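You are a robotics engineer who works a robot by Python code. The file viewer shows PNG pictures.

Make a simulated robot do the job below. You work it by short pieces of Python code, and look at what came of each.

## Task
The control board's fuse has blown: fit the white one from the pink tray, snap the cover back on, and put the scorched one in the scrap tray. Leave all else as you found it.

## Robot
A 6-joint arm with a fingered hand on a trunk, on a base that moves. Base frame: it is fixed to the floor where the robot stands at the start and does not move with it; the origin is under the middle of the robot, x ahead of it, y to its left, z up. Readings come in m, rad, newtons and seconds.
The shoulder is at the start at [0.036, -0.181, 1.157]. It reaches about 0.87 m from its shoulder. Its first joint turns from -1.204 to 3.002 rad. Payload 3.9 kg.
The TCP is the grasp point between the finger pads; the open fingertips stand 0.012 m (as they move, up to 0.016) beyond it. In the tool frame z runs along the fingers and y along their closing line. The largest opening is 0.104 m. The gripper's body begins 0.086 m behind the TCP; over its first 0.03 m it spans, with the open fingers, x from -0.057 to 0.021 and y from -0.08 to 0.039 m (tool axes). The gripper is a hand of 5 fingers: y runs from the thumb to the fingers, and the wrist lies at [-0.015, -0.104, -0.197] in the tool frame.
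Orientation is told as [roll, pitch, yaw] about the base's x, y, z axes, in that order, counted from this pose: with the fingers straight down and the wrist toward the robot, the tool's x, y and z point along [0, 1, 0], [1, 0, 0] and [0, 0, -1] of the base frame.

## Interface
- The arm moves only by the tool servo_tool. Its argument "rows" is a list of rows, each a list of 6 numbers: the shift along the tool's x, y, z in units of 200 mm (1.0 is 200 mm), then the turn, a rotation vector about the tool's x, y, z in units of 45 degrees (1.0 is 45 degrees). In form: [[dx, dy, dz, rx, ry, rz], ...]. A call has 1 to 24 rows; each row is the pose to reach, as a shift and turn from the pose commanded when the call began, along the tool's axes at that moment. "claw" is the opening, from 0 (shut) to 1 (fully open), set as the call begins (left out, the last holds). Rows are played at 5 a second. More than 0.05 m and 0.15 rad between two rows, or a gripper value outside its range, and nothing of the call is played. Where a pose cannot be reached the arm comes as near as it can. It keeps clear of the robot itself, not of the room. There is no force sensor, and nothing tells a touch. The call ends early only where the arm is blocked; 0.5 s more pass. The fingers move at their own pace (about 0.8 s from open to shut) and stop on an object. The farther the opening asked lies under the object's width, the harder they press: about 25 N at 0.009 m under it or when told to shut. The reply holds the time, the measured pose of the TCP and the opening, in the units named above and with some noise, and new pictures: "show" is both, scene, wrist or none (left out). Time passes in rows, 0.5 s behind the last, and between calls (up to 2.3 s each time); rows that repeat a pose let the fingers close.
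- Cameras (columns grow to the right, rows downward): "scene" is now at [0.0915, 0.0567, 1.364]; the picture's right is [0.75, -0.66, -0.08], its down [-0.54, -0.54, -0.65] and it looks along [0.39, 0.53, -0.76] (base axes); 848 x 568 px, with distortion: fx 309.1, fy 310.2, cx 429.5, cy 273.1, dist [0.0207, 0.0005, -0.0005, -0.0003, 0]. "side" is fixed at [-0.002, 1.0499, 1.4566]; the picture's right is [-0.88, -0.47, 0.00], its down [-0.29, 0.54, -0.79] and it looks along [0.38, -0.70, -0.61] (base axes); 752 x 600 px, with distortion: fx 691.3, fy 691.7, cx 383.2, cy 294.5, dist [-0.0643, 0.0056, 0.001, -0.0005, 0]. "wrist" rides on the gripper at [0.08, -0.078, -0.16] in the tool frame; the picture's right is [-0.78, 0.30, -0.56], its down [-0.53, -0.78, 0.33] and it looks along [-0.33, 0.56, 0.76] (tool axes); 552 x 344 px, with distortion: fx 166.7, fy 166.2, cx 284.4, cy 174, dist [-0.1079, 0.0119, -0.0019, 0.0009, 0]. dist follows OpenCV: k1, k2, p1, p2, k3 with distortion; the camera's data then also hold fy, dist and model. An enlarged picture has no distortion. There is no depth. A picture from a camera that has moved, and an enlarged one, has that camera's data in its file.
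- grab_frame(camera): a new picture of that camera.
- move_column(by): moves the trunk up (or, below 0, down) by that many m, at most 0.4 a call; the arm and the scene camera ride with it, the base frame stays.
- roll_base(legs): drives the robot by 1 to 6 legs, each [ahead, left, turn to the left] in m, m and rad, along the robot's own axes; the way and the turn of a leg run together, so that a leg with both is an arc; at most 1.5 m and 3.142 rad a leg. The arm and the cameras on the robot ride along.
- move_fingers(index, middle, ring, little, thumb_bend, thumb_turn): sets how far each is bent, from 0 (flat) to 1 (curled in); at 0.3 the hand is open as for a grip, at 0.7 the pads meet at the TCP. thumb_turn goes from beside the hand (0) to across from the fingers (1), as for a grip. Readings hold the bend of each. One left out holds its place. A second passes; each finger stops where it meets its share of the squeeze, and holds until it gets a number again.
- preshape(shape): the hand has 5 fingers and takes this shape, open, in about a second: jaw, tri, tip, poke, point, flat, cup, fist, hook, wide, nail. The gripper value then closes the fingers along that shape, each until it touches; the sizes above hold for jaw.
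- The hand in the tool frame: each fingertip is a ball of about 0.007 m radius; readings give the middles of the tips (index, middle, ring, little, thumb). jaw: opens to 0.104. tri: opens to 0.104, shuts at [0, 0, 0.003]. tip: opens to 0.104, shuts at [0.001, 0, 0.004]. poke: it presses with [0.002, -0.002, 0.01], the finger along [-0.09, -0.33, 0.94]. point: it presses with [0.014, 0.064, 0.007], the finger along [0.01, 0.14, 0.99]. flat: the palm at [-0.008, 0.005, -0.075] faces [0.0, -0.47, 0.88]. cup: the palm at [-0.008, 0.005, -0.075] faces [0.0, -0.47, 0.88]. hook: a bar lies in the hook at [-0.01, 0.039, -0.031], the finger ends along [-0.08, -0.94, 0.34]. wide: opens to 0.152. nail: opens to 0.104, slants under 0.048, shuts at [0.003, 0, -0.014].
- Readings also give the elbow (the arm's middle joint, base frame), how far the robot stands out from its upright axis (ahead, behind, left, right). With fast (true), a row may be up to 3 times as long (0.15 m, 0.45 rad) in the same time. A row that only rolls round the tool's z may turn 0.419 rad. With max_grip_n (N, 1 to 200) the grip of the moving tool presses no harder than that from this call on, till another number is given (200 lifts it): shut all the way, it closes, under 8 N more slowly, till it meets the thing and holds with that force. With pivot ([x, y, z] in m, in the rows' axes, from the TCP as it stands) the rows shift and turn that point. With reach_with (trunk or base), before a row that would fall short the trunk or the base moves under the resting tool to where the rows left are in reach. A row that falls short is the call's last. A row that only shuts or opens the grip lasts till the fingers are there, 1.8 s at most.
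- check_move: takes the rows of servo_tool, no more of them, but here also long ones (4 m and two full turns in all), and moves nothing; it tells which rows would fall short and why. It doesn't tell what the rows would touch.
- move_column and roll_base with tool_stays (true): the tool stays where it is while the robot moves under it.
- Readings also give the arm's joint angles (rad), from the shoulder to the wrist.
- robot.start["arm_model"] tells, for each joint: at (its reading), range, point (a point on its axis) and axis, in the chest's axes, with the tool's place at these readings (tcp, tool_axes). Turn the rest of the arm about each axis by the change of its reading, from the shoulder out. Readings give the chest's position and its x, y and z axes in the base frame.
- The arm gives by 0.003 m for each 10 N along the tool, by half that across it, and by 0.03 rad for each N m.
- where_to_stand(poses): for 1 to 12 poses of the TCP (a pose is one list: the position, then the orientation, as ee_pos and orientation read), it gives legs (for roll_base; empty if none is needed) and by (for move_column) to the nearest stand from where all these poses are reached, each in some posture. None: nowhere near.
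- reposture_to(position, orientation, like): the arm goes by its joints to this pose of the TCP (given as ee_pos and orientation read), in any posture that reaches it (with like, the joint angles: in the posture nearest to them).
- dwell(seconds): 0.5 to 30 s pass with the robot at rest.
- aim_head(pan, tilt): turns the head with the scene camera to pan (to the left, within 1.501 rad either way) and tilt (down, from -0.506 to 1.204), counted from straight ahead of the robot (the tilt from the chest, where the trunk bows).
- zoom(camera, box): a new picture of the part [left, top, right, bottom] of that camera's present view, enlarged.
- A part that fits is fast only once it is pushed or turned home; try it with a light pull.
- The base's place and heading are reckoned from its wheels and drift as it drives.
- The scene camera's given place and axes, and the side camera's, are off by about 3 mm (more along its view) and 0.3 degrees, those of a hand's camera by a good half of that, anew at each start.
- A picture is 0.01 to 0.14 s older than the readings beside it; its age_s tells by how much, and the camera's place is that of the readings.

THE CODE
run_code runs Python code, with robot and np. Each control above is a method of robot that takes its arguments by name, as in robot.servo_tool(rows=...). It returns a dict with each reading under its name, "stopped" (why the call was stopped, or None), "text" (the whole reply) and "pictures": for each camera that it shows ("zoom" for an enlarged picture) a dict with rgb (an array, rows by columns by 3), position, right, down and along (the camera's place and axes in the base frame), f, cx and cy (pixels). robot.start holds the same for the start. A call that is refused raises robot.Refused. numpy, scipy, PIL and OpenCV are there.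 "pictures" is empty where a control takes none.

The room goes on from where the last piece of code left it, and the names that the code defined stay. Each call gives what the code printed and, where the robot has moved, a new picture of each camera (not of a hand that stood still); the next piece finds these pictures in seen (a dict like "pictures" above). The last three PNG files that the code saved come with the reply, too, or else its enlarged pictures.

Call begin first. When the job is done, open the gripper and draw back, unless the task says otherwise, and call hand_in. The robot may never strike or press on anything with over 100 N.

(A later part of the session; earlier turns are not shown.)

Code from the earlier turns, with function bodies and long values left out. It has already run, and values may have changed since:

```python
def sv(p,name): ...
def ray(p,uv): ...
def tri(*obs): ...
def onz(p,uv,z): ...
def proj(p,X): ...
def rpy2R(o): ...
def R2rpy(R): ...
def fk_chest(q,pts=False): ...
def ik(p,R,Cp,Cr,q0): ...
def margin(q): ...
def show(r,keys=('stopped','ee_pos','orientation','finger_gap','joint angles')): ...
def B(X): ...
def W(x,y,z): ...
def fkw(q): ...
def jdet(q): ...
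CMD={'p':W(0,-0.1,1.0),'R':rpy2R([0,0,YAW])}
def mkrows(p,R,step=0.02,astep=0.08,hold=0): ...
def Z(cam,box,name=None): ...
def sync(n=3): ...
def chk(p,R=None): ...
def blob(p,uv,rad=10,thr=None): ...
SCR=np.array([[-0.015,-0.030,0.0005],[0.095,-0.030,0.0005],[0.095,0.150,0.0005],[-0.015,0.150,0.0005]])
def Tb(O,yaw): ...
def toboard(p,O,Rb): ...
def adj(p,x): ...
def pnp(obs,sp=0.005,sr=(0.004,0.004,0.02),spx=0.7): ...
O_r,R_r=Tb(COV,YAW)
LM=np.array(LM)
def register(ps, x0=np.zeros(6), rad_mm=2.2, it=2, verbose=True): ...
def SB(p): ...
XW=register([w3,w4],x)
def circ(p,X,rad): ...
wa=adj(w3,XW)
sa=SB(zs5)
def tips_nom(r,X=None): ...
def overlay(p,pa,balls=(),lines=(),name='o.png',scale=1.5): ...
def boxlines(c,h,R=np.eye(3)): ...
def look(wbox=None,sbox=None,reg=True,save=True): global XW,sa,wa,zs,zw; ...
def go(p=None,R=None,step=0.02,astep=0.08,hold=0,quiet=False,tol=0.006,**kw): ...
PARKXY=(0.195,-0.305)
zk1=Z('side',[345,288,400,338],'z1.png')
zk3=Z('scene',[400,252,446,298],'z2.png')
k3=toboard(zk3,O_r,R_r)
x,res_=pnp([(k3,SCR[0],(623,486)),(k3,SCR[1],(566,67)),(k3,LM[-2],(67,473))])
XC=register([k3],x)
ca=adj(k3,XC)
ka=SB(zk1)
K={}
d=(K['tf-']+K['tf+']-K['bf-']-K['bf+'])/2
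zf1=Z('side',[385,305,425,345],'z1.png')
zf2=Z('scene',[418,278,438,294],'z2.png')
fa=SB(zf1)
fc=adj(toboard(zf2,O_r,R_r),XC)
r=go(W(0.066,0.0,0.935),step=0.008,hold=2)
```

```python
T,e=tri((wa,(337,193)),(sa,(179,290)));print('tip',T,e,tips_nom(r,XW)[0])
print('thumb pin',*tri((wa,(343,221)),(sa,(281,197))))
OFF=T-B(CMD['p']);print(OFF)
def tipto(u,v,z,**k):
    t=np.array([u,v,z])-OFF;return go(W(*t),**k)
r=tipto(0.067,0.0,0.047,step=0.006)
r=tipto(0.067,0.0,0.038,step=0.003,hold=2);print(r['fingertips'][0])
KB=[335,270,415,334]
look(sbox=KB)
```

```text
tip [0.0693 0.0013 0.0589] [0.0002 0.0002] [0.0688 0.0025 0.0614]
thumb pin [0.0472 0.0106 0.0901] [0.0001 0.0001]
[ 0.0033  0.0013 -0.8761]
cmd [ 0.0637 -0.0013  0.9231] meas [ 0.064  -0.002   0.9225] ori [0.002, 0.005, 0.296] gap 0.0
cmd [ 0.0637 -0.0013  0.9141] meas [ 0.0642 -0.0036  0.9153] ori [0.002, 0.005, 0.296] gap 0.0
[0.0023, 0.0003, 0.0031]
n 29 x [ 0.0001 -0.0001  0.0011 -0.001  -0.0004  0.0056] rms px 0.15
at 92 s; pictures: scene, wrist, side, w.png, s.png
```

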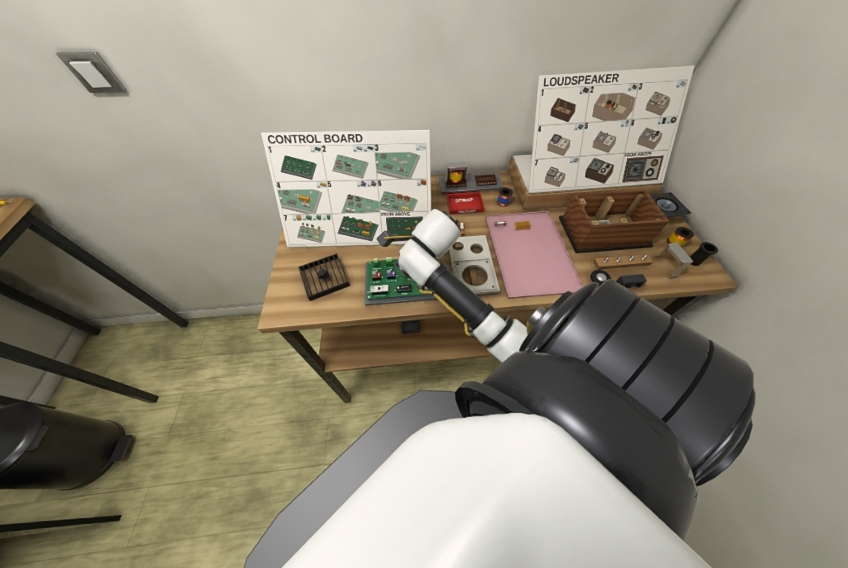

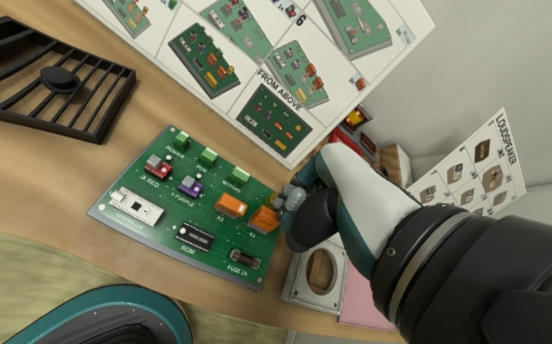

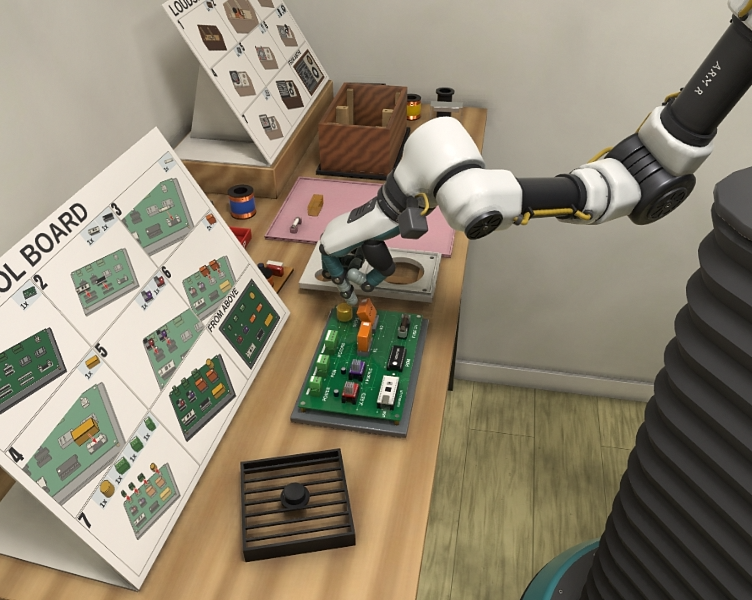

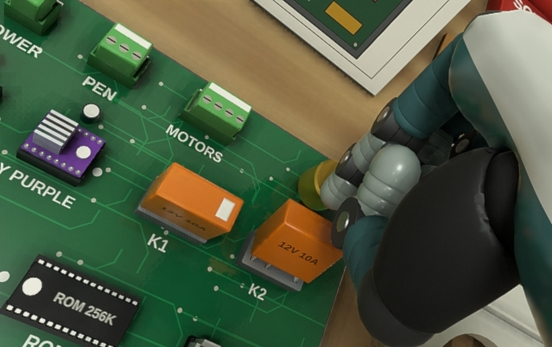

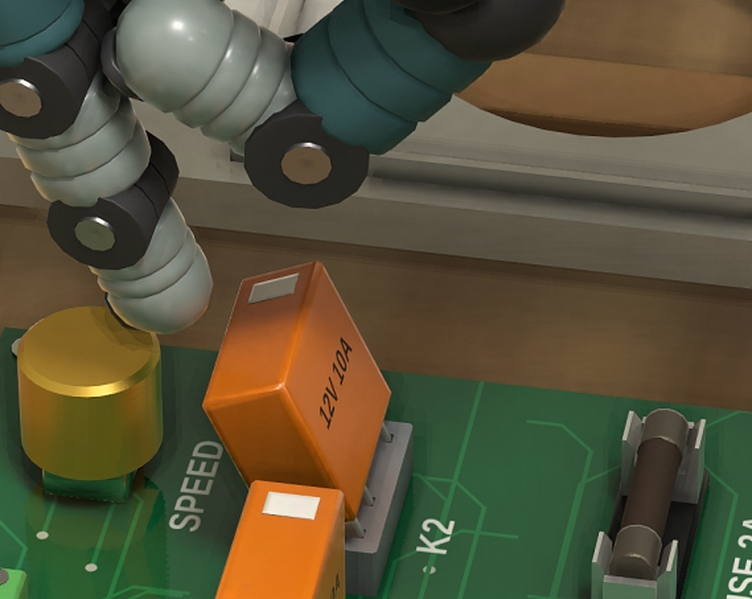

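```python
T,e=tri((wa,(337,193)),(sa,(166,287)));print('tip',T,e)
OFF=T-B(CMD['p']);print(OFF)
r=tipto(0.065,0.0,0.0358,step=0.001,hold=1)
r=tipto(0.059,0.0,0.036,step=0.0007,hold=2);print(r['fingertips'][0])
look(sbox=KB)
```

```text
tip [ 0.0674 -0.0002  0.0388] [0.0003 0.0003]
[ 0.0037  0.0011 -0.8753]
cmd [ 0.0613 -0.0011  0.9111] meas [ 0.0614 -0.0028  0.9118] ori [0.002, 0.005, 0.296] gap 0.0
cmd [ 0.0553 -0.0011  0.9113] meas [ 0.0562 -0.0023  0.9133] ori [0.002, 0.003, 0.296] gap 0.0
[0.0023, 0.0, 0.0024]
n 31 x [-0.0007 -0.0003  0.0005 -0.0009  0.0001  0.0048] rms px 0.18
at 95 s; pictures: scene, wrist, side, w.png, s.png
```

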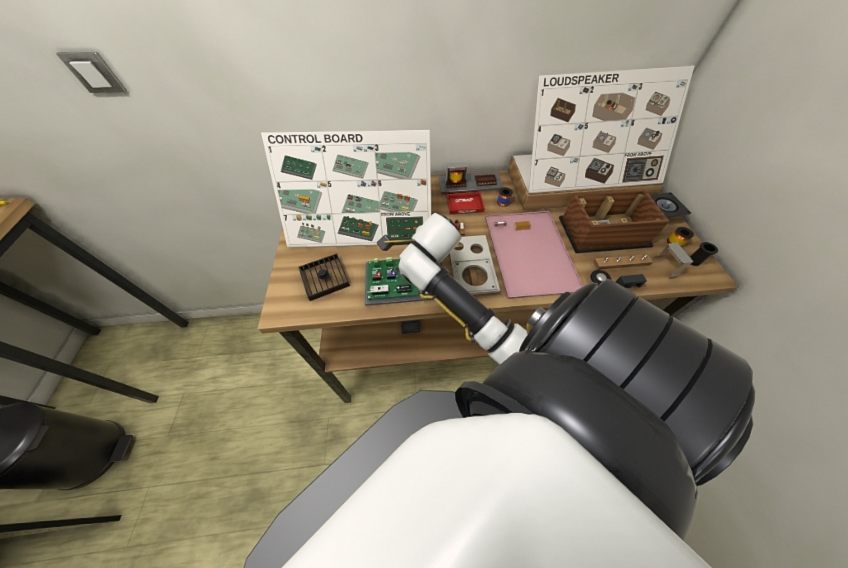

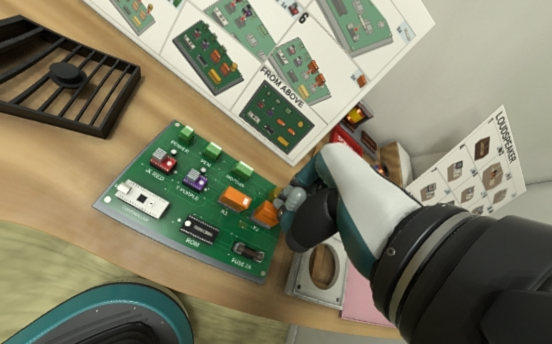

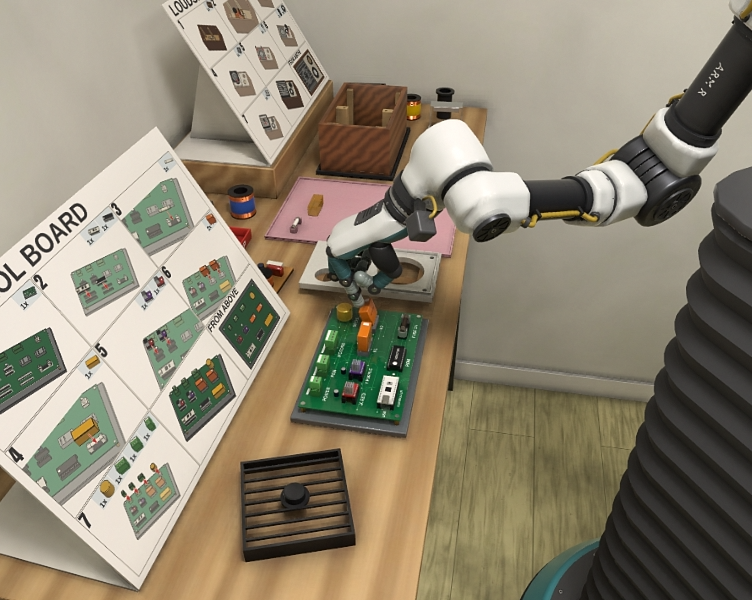

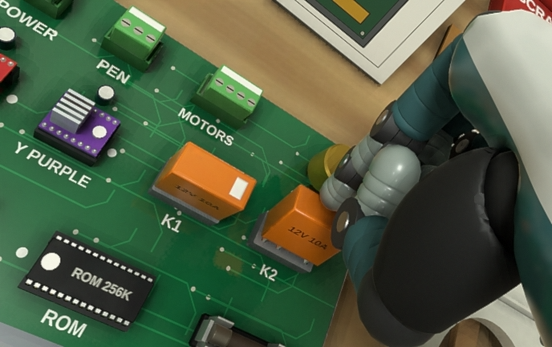

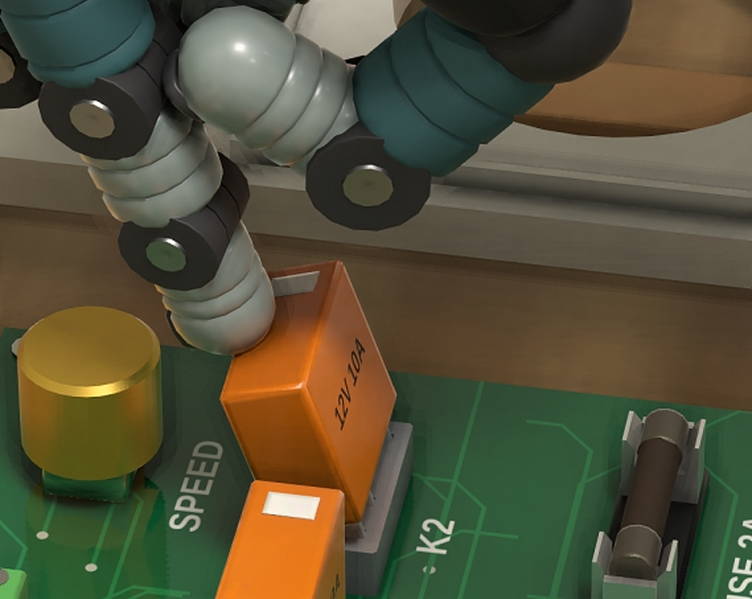

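```python
r=tipto(0.054,0.0,0.0365,step=0.0007,hold=2);print(r['fingertips'][0])
look(sbox=KB,save=False);sv(zs,'s0.png')
```

```text
cmd [ 0.0503 -0.0011  0.9118] meas [ 0.0517 -0.0027  0.9147] ori [0.002, 0.002, 0.296] gap 0.0
[0.002, 0.0008, 0.003]
n 27 x [0.0005 0.001  0.0011 0.0001 0.0003 0.0059] rms px 0.13
at 97 s; pictures: scene, wrist, side, s0.png
```

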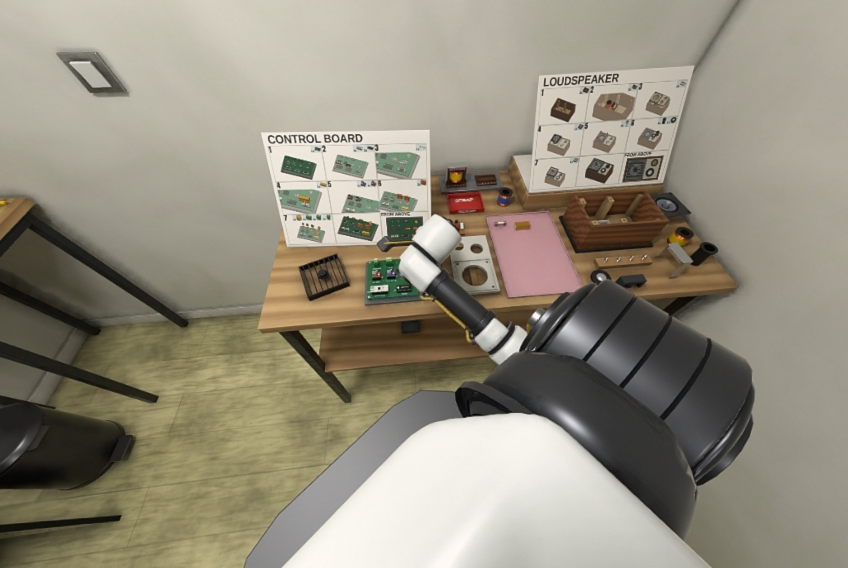

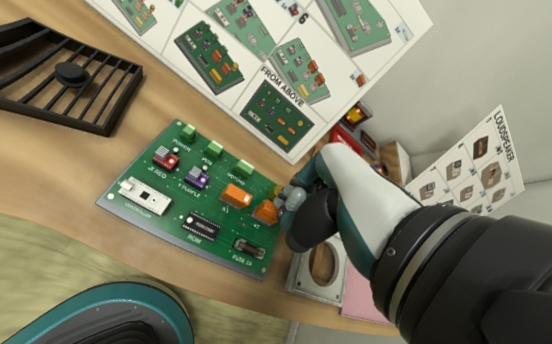

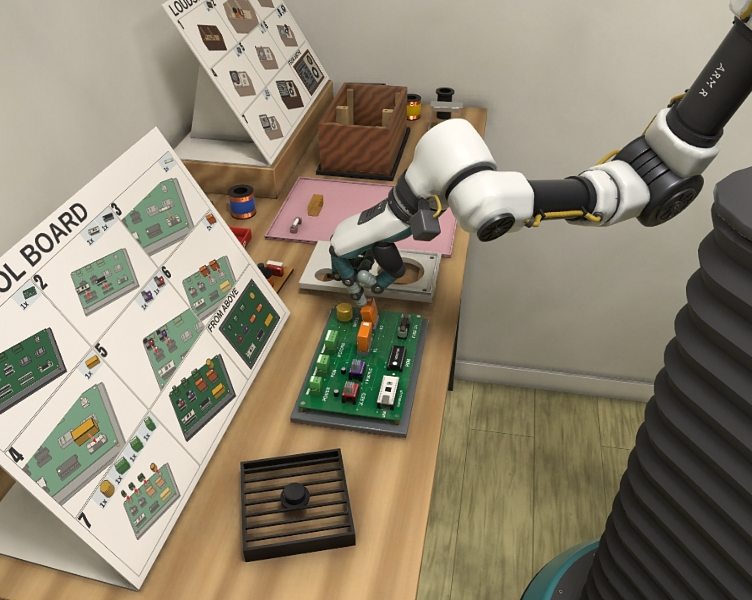

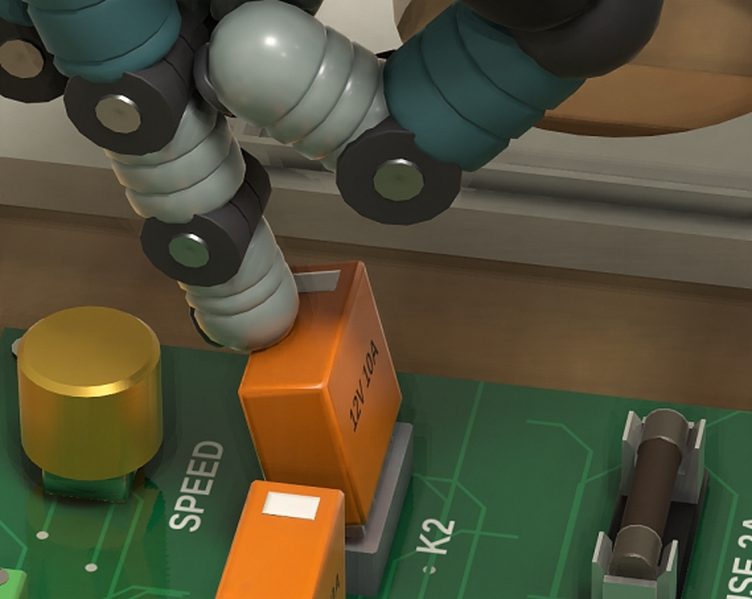

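```python
r=tipto(0.0485,0.0,0.0372,step=0.0007,hold=2);print(r['fingertips'][0])
look(sbox=KB,save=False)
RH=np.array([0.00625,0.0145,0.0125])
overlay(zs,sa,[],boxlines([0.043,0,0.0205],RH)+boxlines([0.043,0.045,0.0205],RH),'o2.png',1.2)
```

```text
cmd [ 0.0448 -0.0011  0.9125] meas [ 0.0452 -0.0017  0.9152] ori [0.002, 0.002, 0.296] gap 0.0
[0.002, 0.0008, 0.003]
n 34 x [-0.0004 -0.0002 -0.     -0.0011  0.0001  0.0055] rms px 0.24
at 100 s; pictures: scene, wrist, side, o2.png
```

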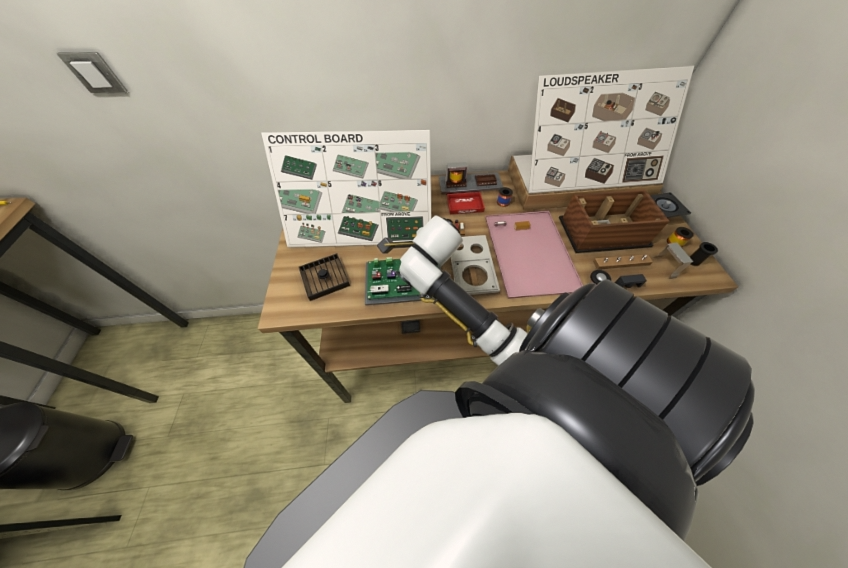

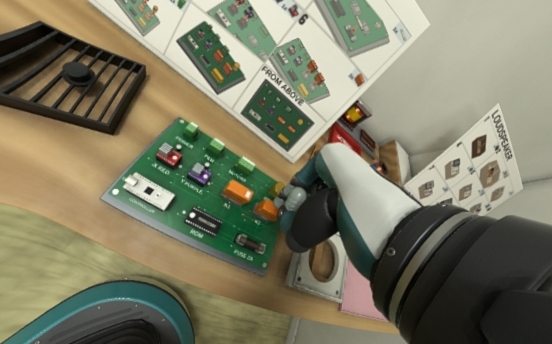

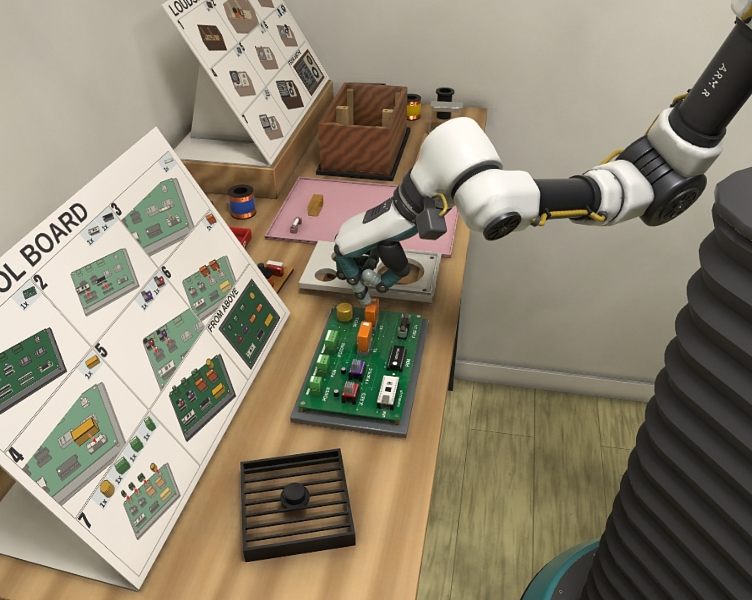

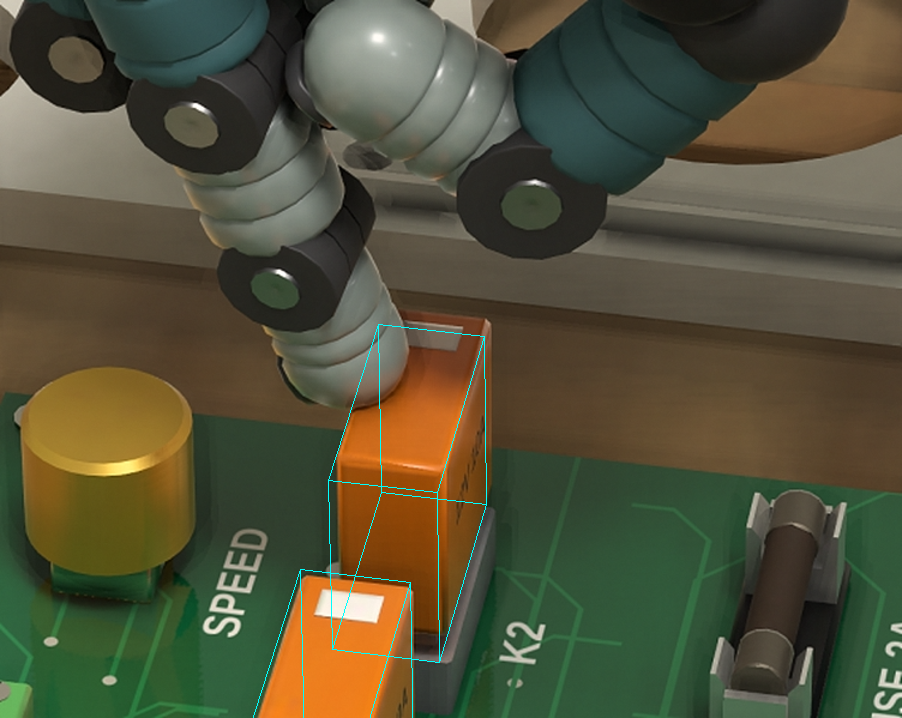

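```python
r=tipto(0.0495,0.0,0.049,step=0.002,hold=0)
r=tipto(0.0428,0.0,0.049,step=0.003,hold=2)
look(sbox=KB,save=False)
overlay(zs,sa,[(B(CMD['p'])+OFF,0.0066)],boxlines([0.043,0,0.0205],RH),'o1.png',1.0);sv(zw,'w.png')
```

```text
cmd [ 0.0458 -0.0011  0.9243] meas [ 0.0458 -0.0021  0.9249] ori [0.002, 0.005, 0.295] gap 0.0
cmd [ 0.0391 -0.0011  0.9243] meas [ 0.0386 -0.0033  0.9247] ori [0.002, 0.005, 0.295] gap 0.0
n 33 x [-0.0002  0.0004  0.001   0.      0.0005  0.0063] rms px 0.15
at 102 s; pictures: scene, wrist, side, o1.png, w.png
```

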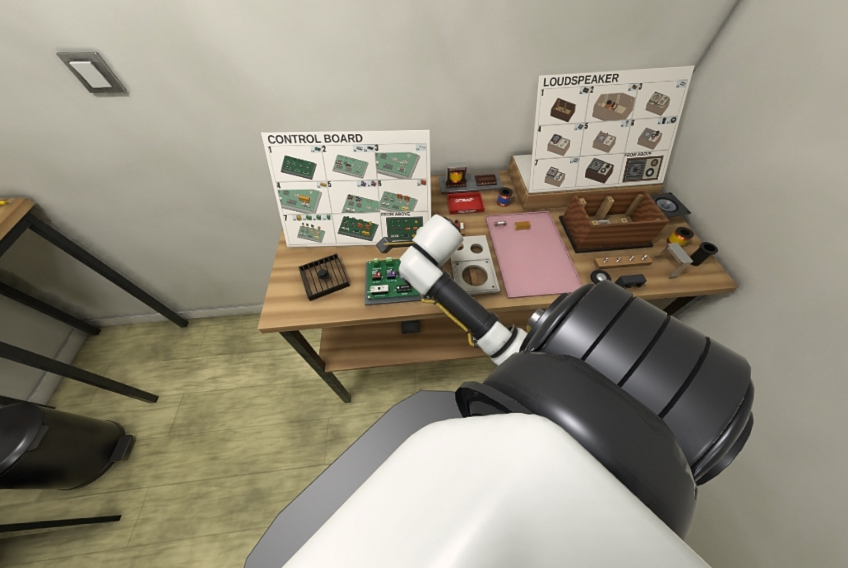

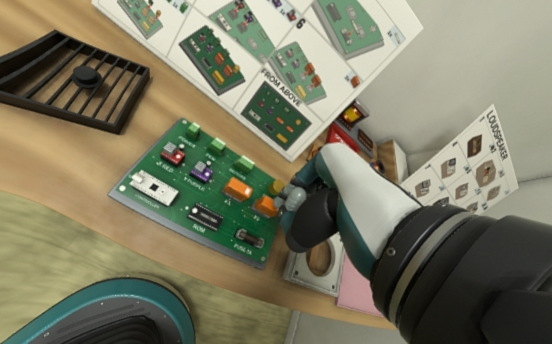

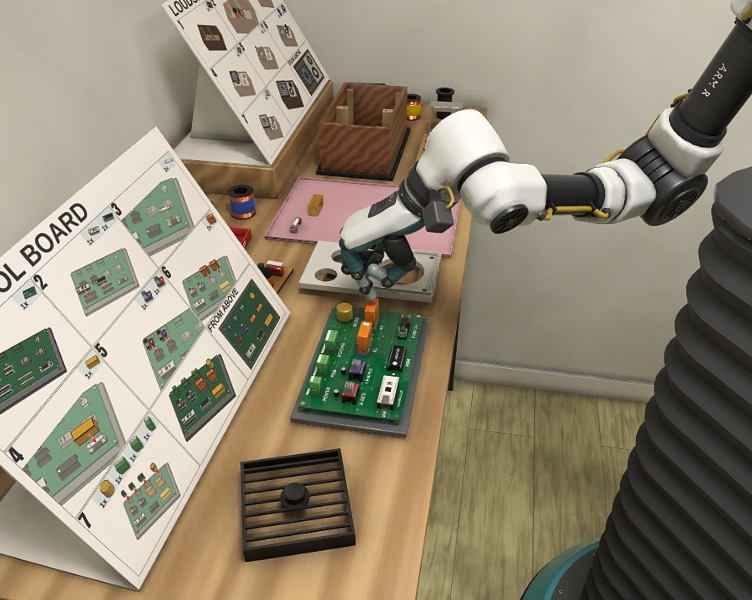

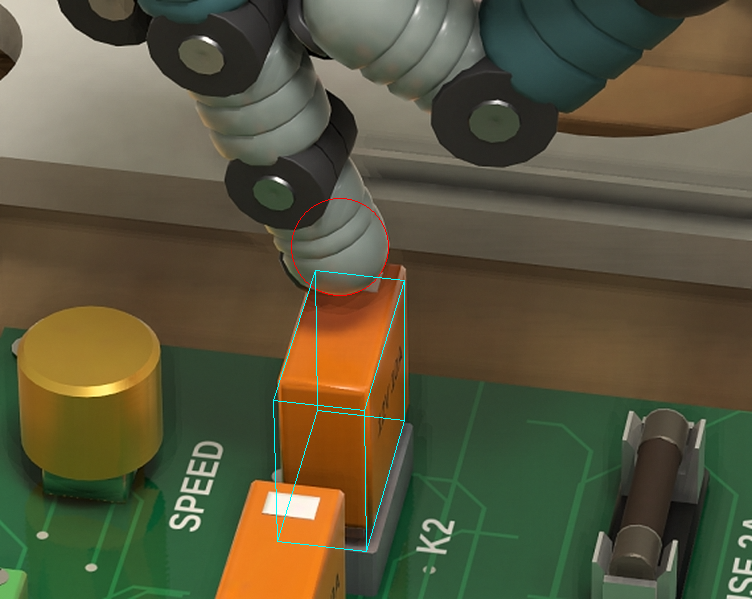

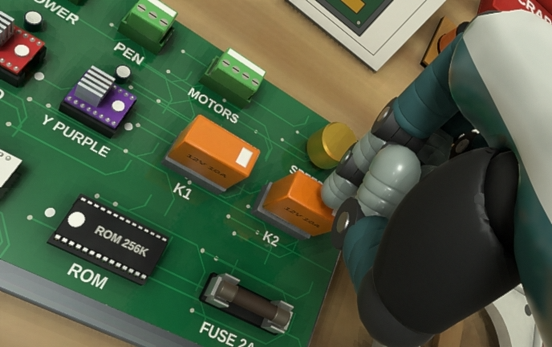

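```python
r=tipto(0.0428,0.0005,0.0365,step=0.001,hold=2,tol=0.01);print(r['fingertips'][0])
look(sbox=KB,save=False)
overlay(zs,sa,[(B(CMD['p'])+OFF,0.0066)],boxlines([0.043,0,0.0205],RH),'o1.png',1.0)
```

```text
cmd [ 0.0391 -0.0006  0.9118] meas [ 0.041  -0.0007  0.9185] ori [0.005, -0.006, 0.298] gap 0.0
[0.002, 0.0008, 0.003]
n 35 x [-0.0004  0.0005 -0.0008 -0.0004  0.0001  0.0039] rms px 0.16
at 105 s; pictures: scene, wrist, side, o1.png
```

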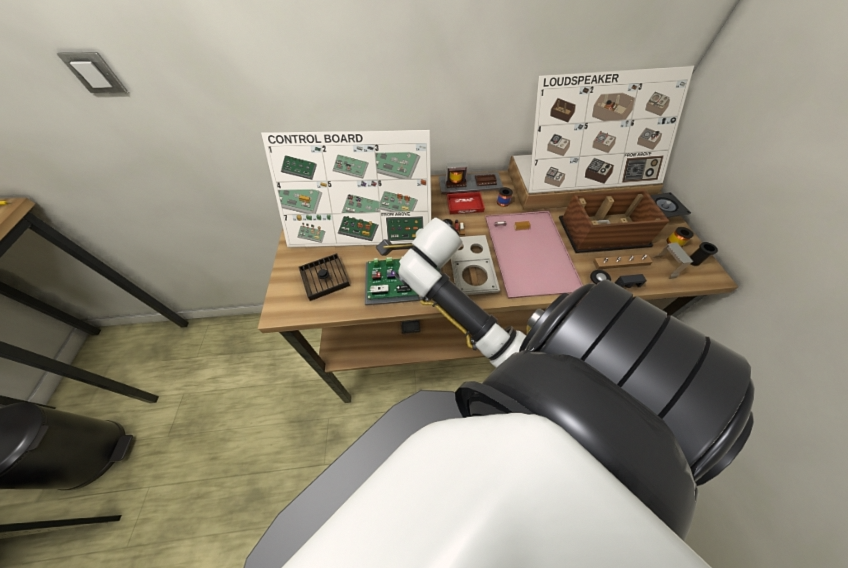

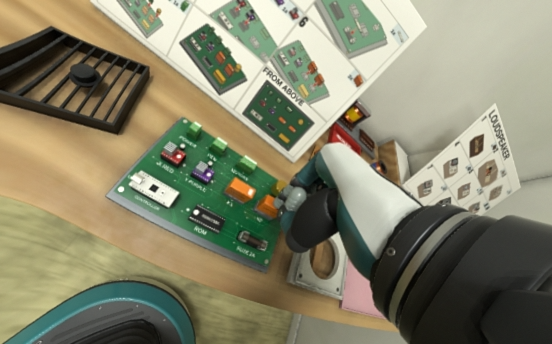

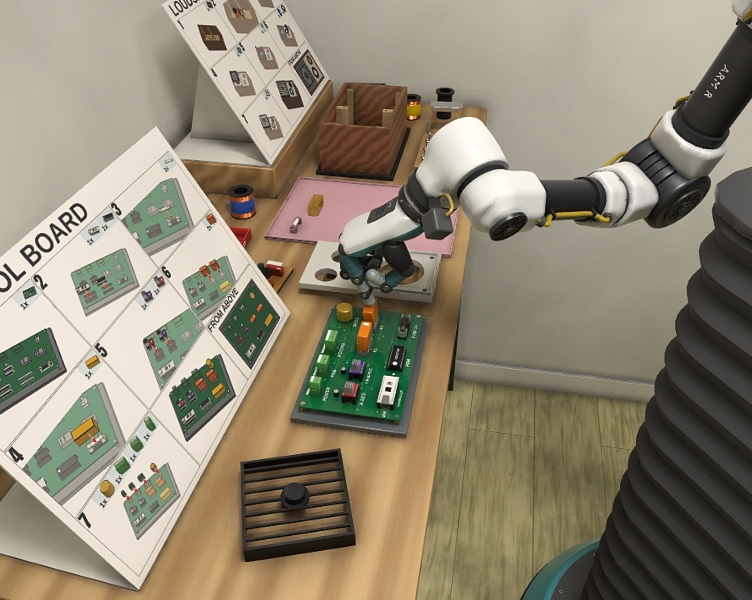

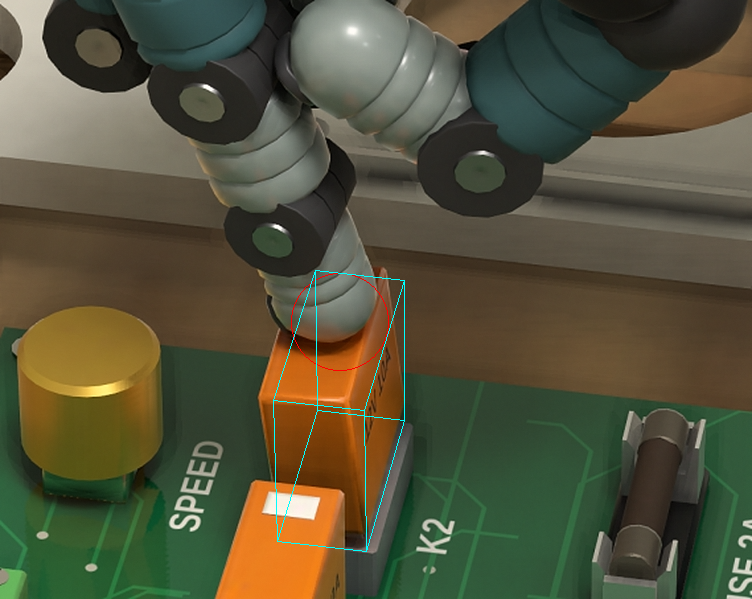

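```python
r=tipto(0.0400,0.0005,0.0365,step=0.0007,hold=2,tol=0.012);print(r['fingertips'][0])
zs=Z('side',KB);sa=SB(zs)
overlay(zs,sa,[(B(CMD['p'])+OFF,0.0066)],boxlines([0.043,0,0.0205],RH),'o1.png',1.0)
r=tipto(0.0392,0.0005,0.034,step=0.0007,hold=2,tol=0.012);print(r['fingertips'][0])
look(sbox=KB,save=False)
overlay(zs,sa,[(B(CMD['p'])+OFF,0.0066)],boxlines([0.043,0,0.0205],RH),'o2.png',1.0)
```

```text
cmd [ 0.0363 -0.0006  0.9118] meas [ 0.0378 -0.0006  0.9183] ori [0.007, -0.01, 0.296] gap 0.0
[0.002, 0.0008, 0.003]
cmd [ 0.0355 -0.0006  0.9093] meas [ 0.0362 -0.0004  0.917 ] ori [0.006, -0.003, 0.296] gap 0.0
[0.003, -0.0027, 0.0009]
n 35 x [ 0.001   0.0005 -0.0005 -0.0004  0.0004  0.0042] rms px 0.18
at 108 s; pictures: scene, wrist, side, o1.png, o2.png
```

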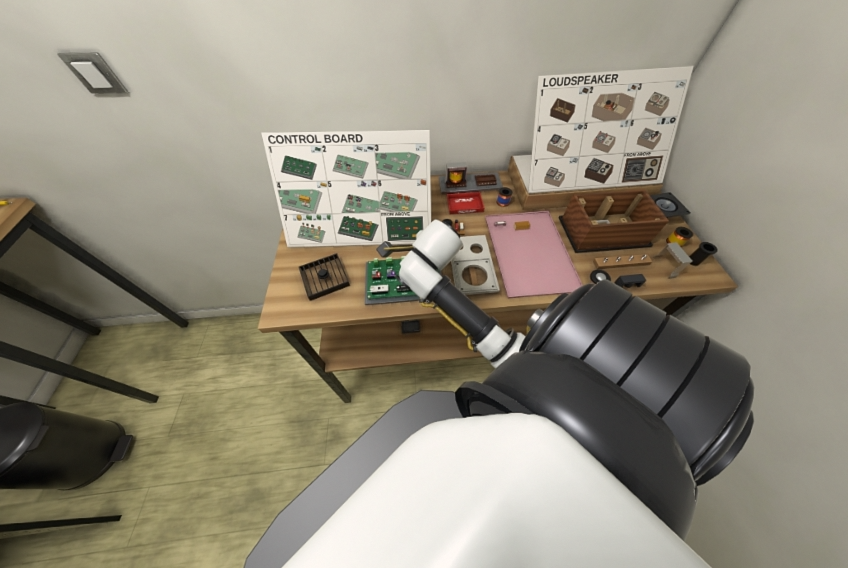

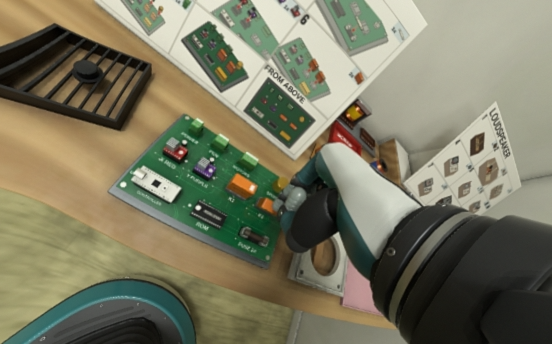

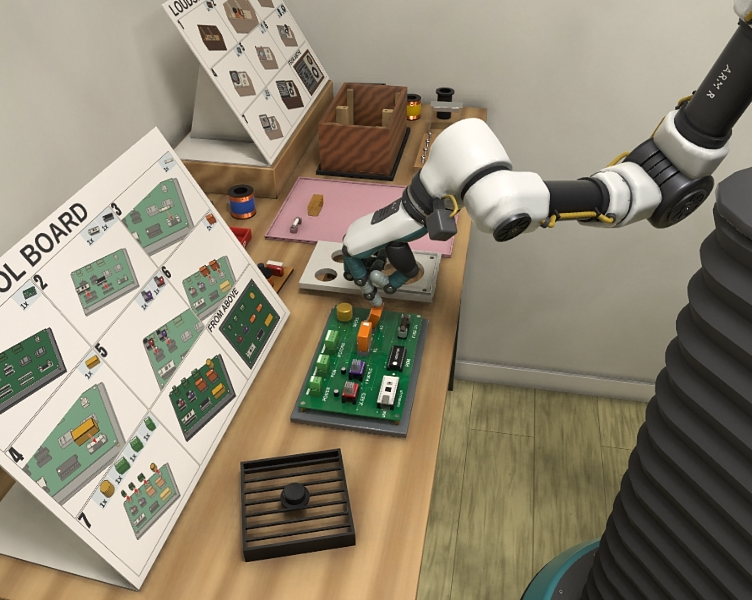

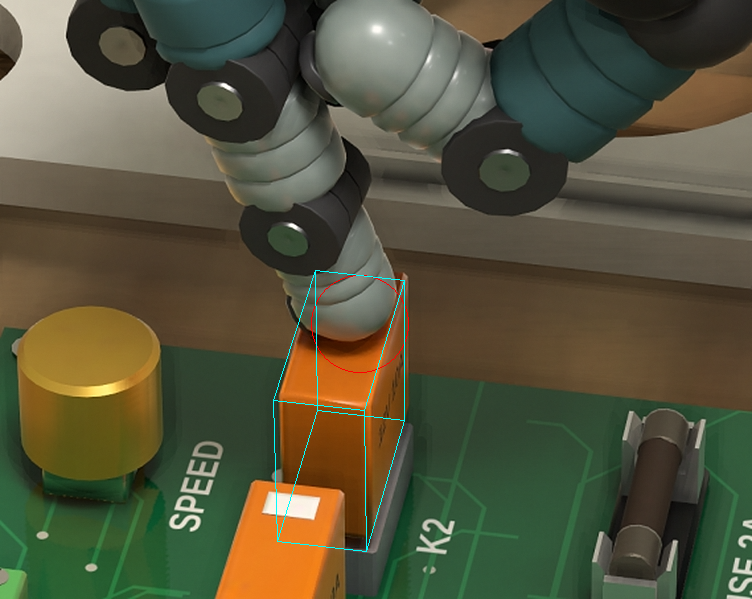

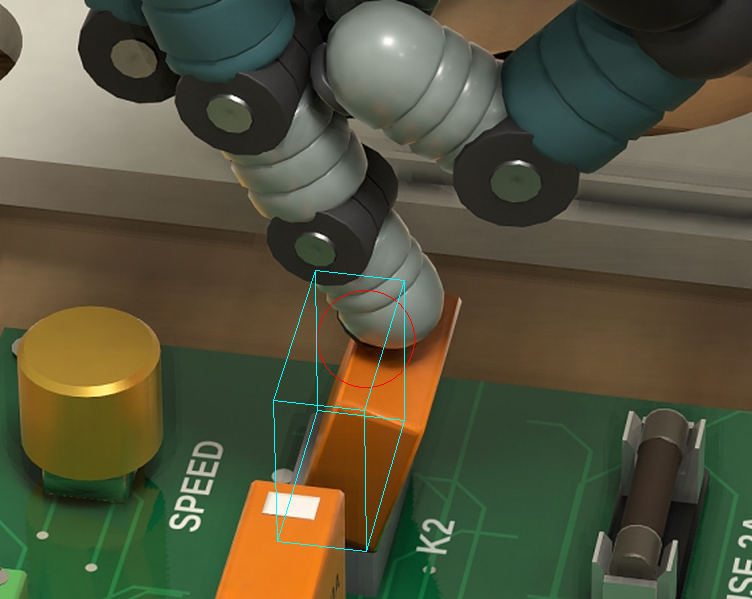

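```python
r=tipto(0.0425,0.0005,0.0375,step=0.0007,hold=2,tol=0.012);print(r['fingertips'][0])
zs=Z('side',KB);sa=SB(zs)
overlay(zs,sa,[(B(CMD['p'])+OFF,0.0066)],boxlines([0.043,0,0.0205],RH),'o1.png',1.0)
```

```text
cmd [ 0.0388 -0.0006  0.9128] meas [ 0.0401 -0.0029  0.9169] ori [0.006, -0.003, 0.296] gap 0.0
[0.002, 0.0019, 0.0039]
at 110 s; pictures: scene, wrist, side, o1.png
```

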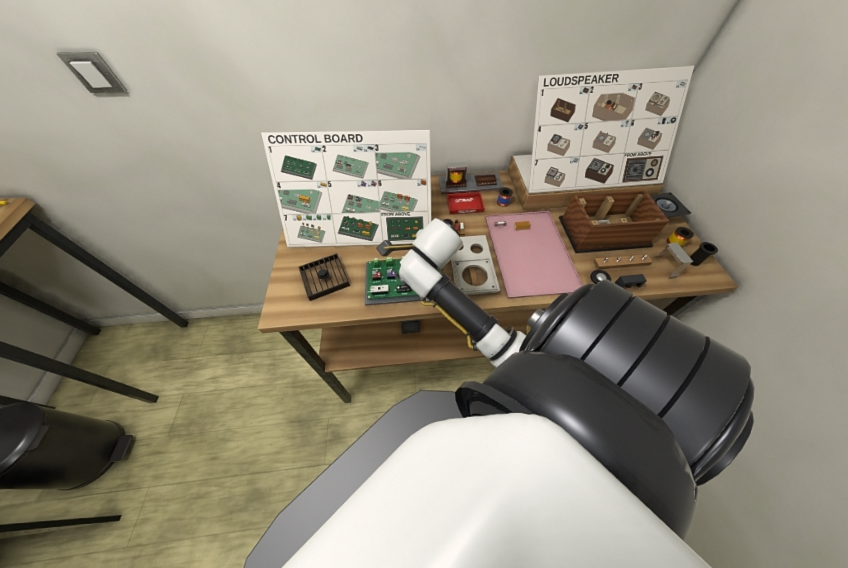

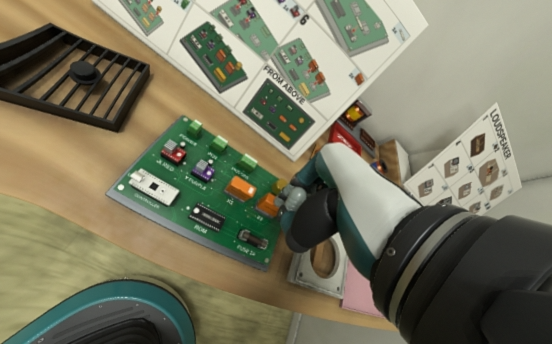

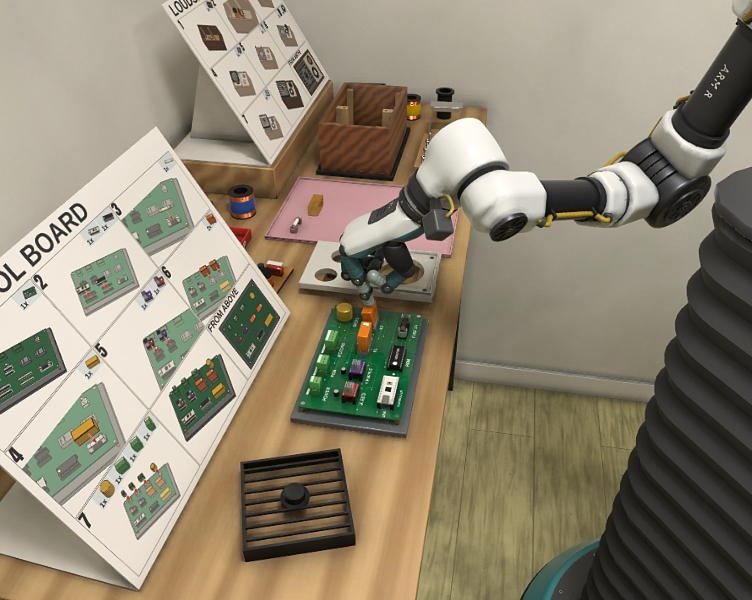

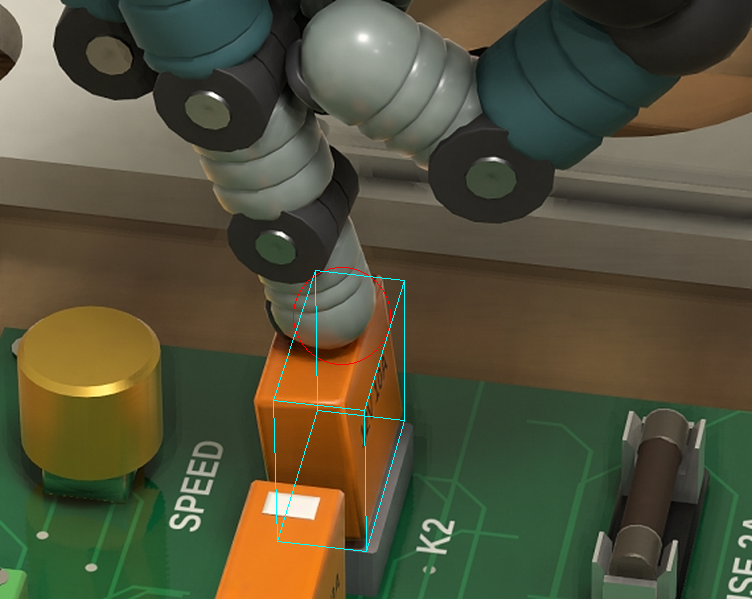

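```python
r=tipto(0.0400,0.0005,0.0362,step=0.0005,hold=2,tol=0.012);print(r['fingertips'][0])
zs=Z('side',KB);sa=SB(zs)
overlay(zs,sa,[(B(CMD['p'])+OFF,0.0066)],boxlines([0.043,0,0.0205],RH),'o1.png',1.0)
```

```text
cmd [ 0.0363 -0.0006  0.9115] meas [ 0.0379 -0.0022  0.9161] ori [0.006, -0.004, 0.296] gap 0.0
[0.003, -0.0005, 0.0026]
at 113 s; pictures: scene, wrist, side, o1.png
```

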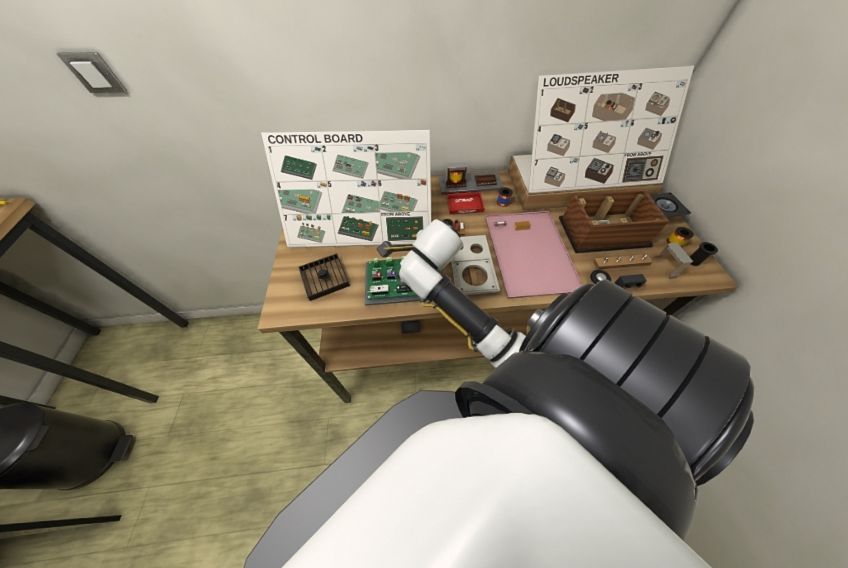

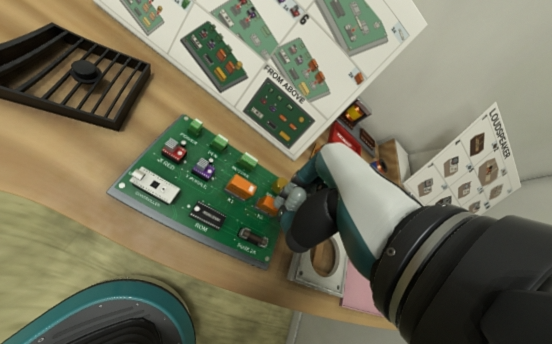

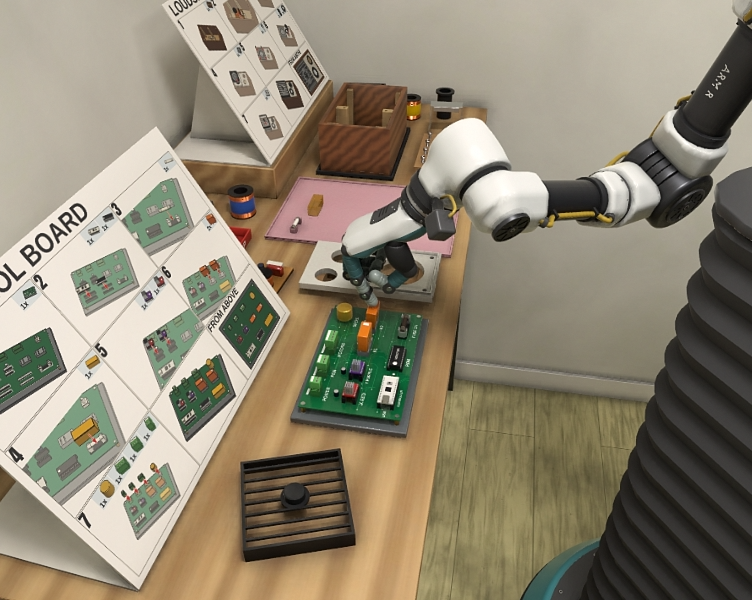

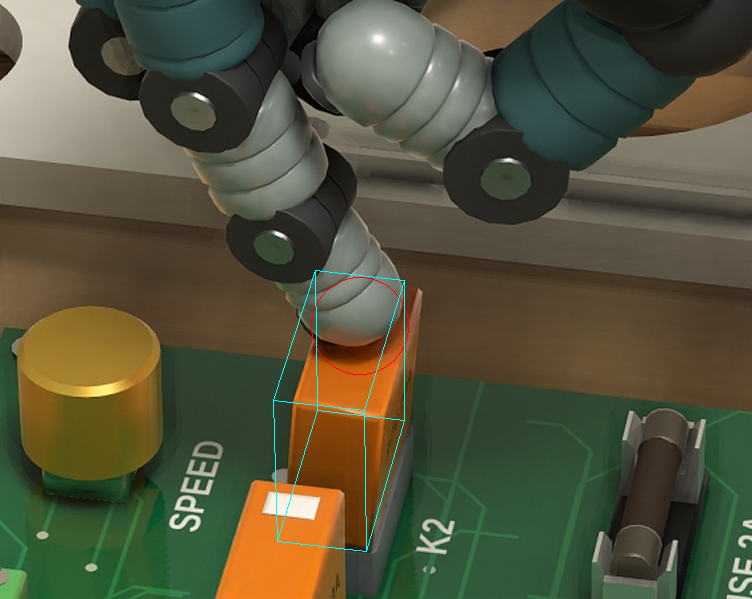

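```python
r=tipto(0.0416,0.0005,0.0355,step=0.0003,hold=2,tol=0.012);print(r['fingertips'][0])
zs=Z('side',KB);sa=SB(zs)
overlay(zs,sa,[(B(CMD['p'])+OFF,0.0066)],boxlines([0.043,0,0.0205],RH),'o1.png',1.0)
```

```text
cmd [ 0.0379 -0.0006  0.9108] meas [ 0.037  -0.0017  0.9127] ori [0.003, 0.003, 0.296] gap 0.0
[0.0025, -0.0029, 0.0023]
at 115 s; pictures: scene, wrist, side, o1.png
```

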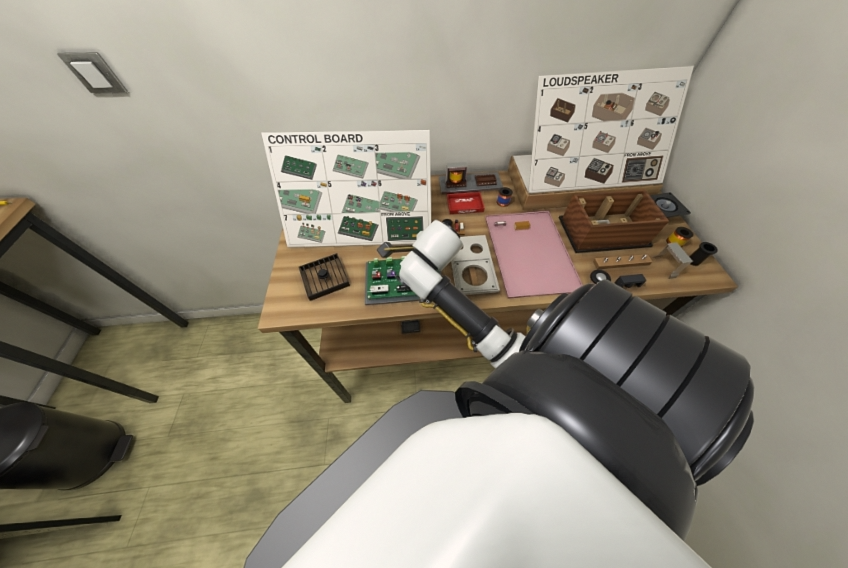

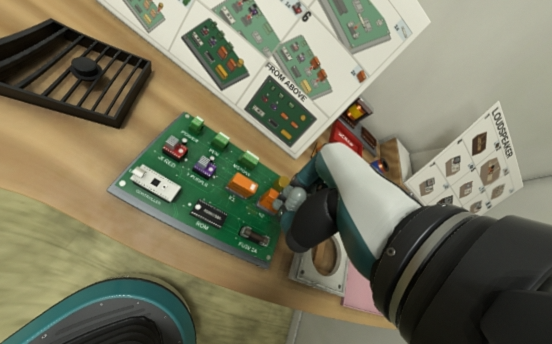

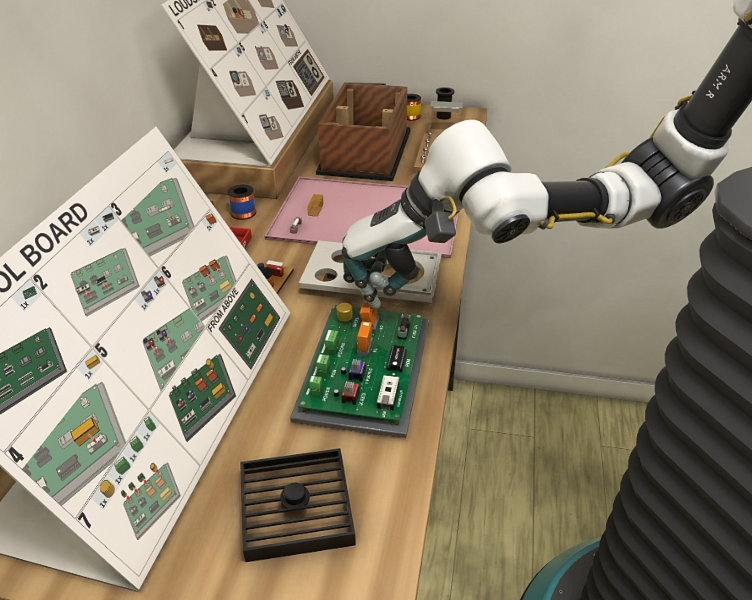

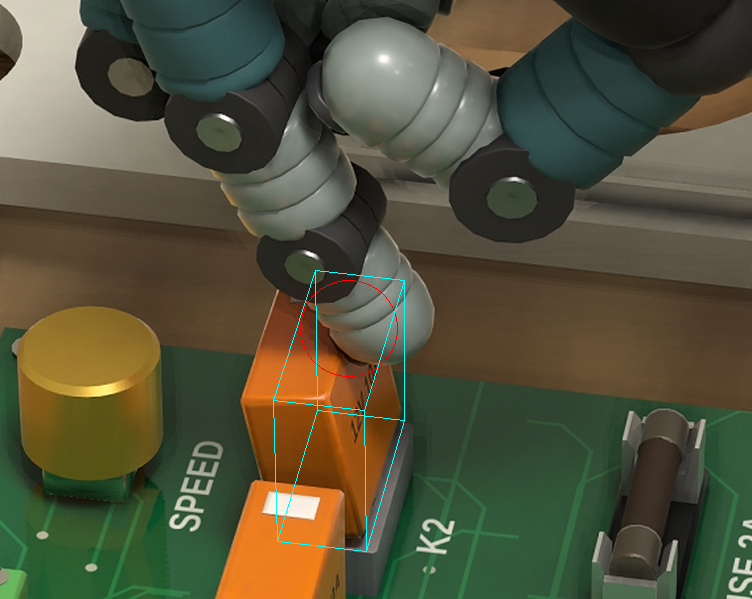

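```python
r=tipto(0.040,0.0005,0.046,step=0.002,tol=0.012)
r=tipto(0.043,0.0,0.075,step=0.008,hold=1)
r=robot.preshape(shape='tip');print(r['fingertips'])
r=go(claw=0.2,hold=6);print(r['fingertips'],r['bend'])
look(sbox=[325,245,435,335],save=False);sv(zs,'s.png');sv(zw,'w.png')
zk1=Z('side',[345,288,400,338],'z1.png')
```

```text
cmd [ 0.0363 -0.0006  0.9213] meas [ 0.0372 -0.001   0.9213] ori [0.002, 0.005, 0.297] gap 0.0
cmd [ 0.0393 -0.0011  0.9503] meas [ 0.0397 -0.004   0.9505] ori [0.001, 0.005, 0.298] gap 0.0
[[0.0001, 0.0561, 0.0024], [-0.0089, -0.0042, -0.0468], [-0.0245, -0.0079, -0.055], [-0.0363, -0.0086, -0.0614], [-0.0001, -0.0574, 0.0027]]
cmd [ 0.0393 -0.0011  0.9503] meas [ 0.0395 -0.0041  0.9503] ori [0.0, 0.005, 0.296] gap 0.0181
[[0.0002, 0.0175, 0.0051], [-0.0089, -0.0042, -0.0468], [-0.025, -0.0071, -0.0546], [-0.0367, -0.0096, -0.0618], [-0.0002, -0.0182, 0.0034]] [0.62, 0.93, 0.95, 0.96, 0.63, 1.0]
n 34 x [ 0.0004  0.0008  0.     -0.0001  0.0001  0.0064] rms px 0.11
at 121 s; pictures: scene, wrist, side, s.png, w.png, z1.png
```

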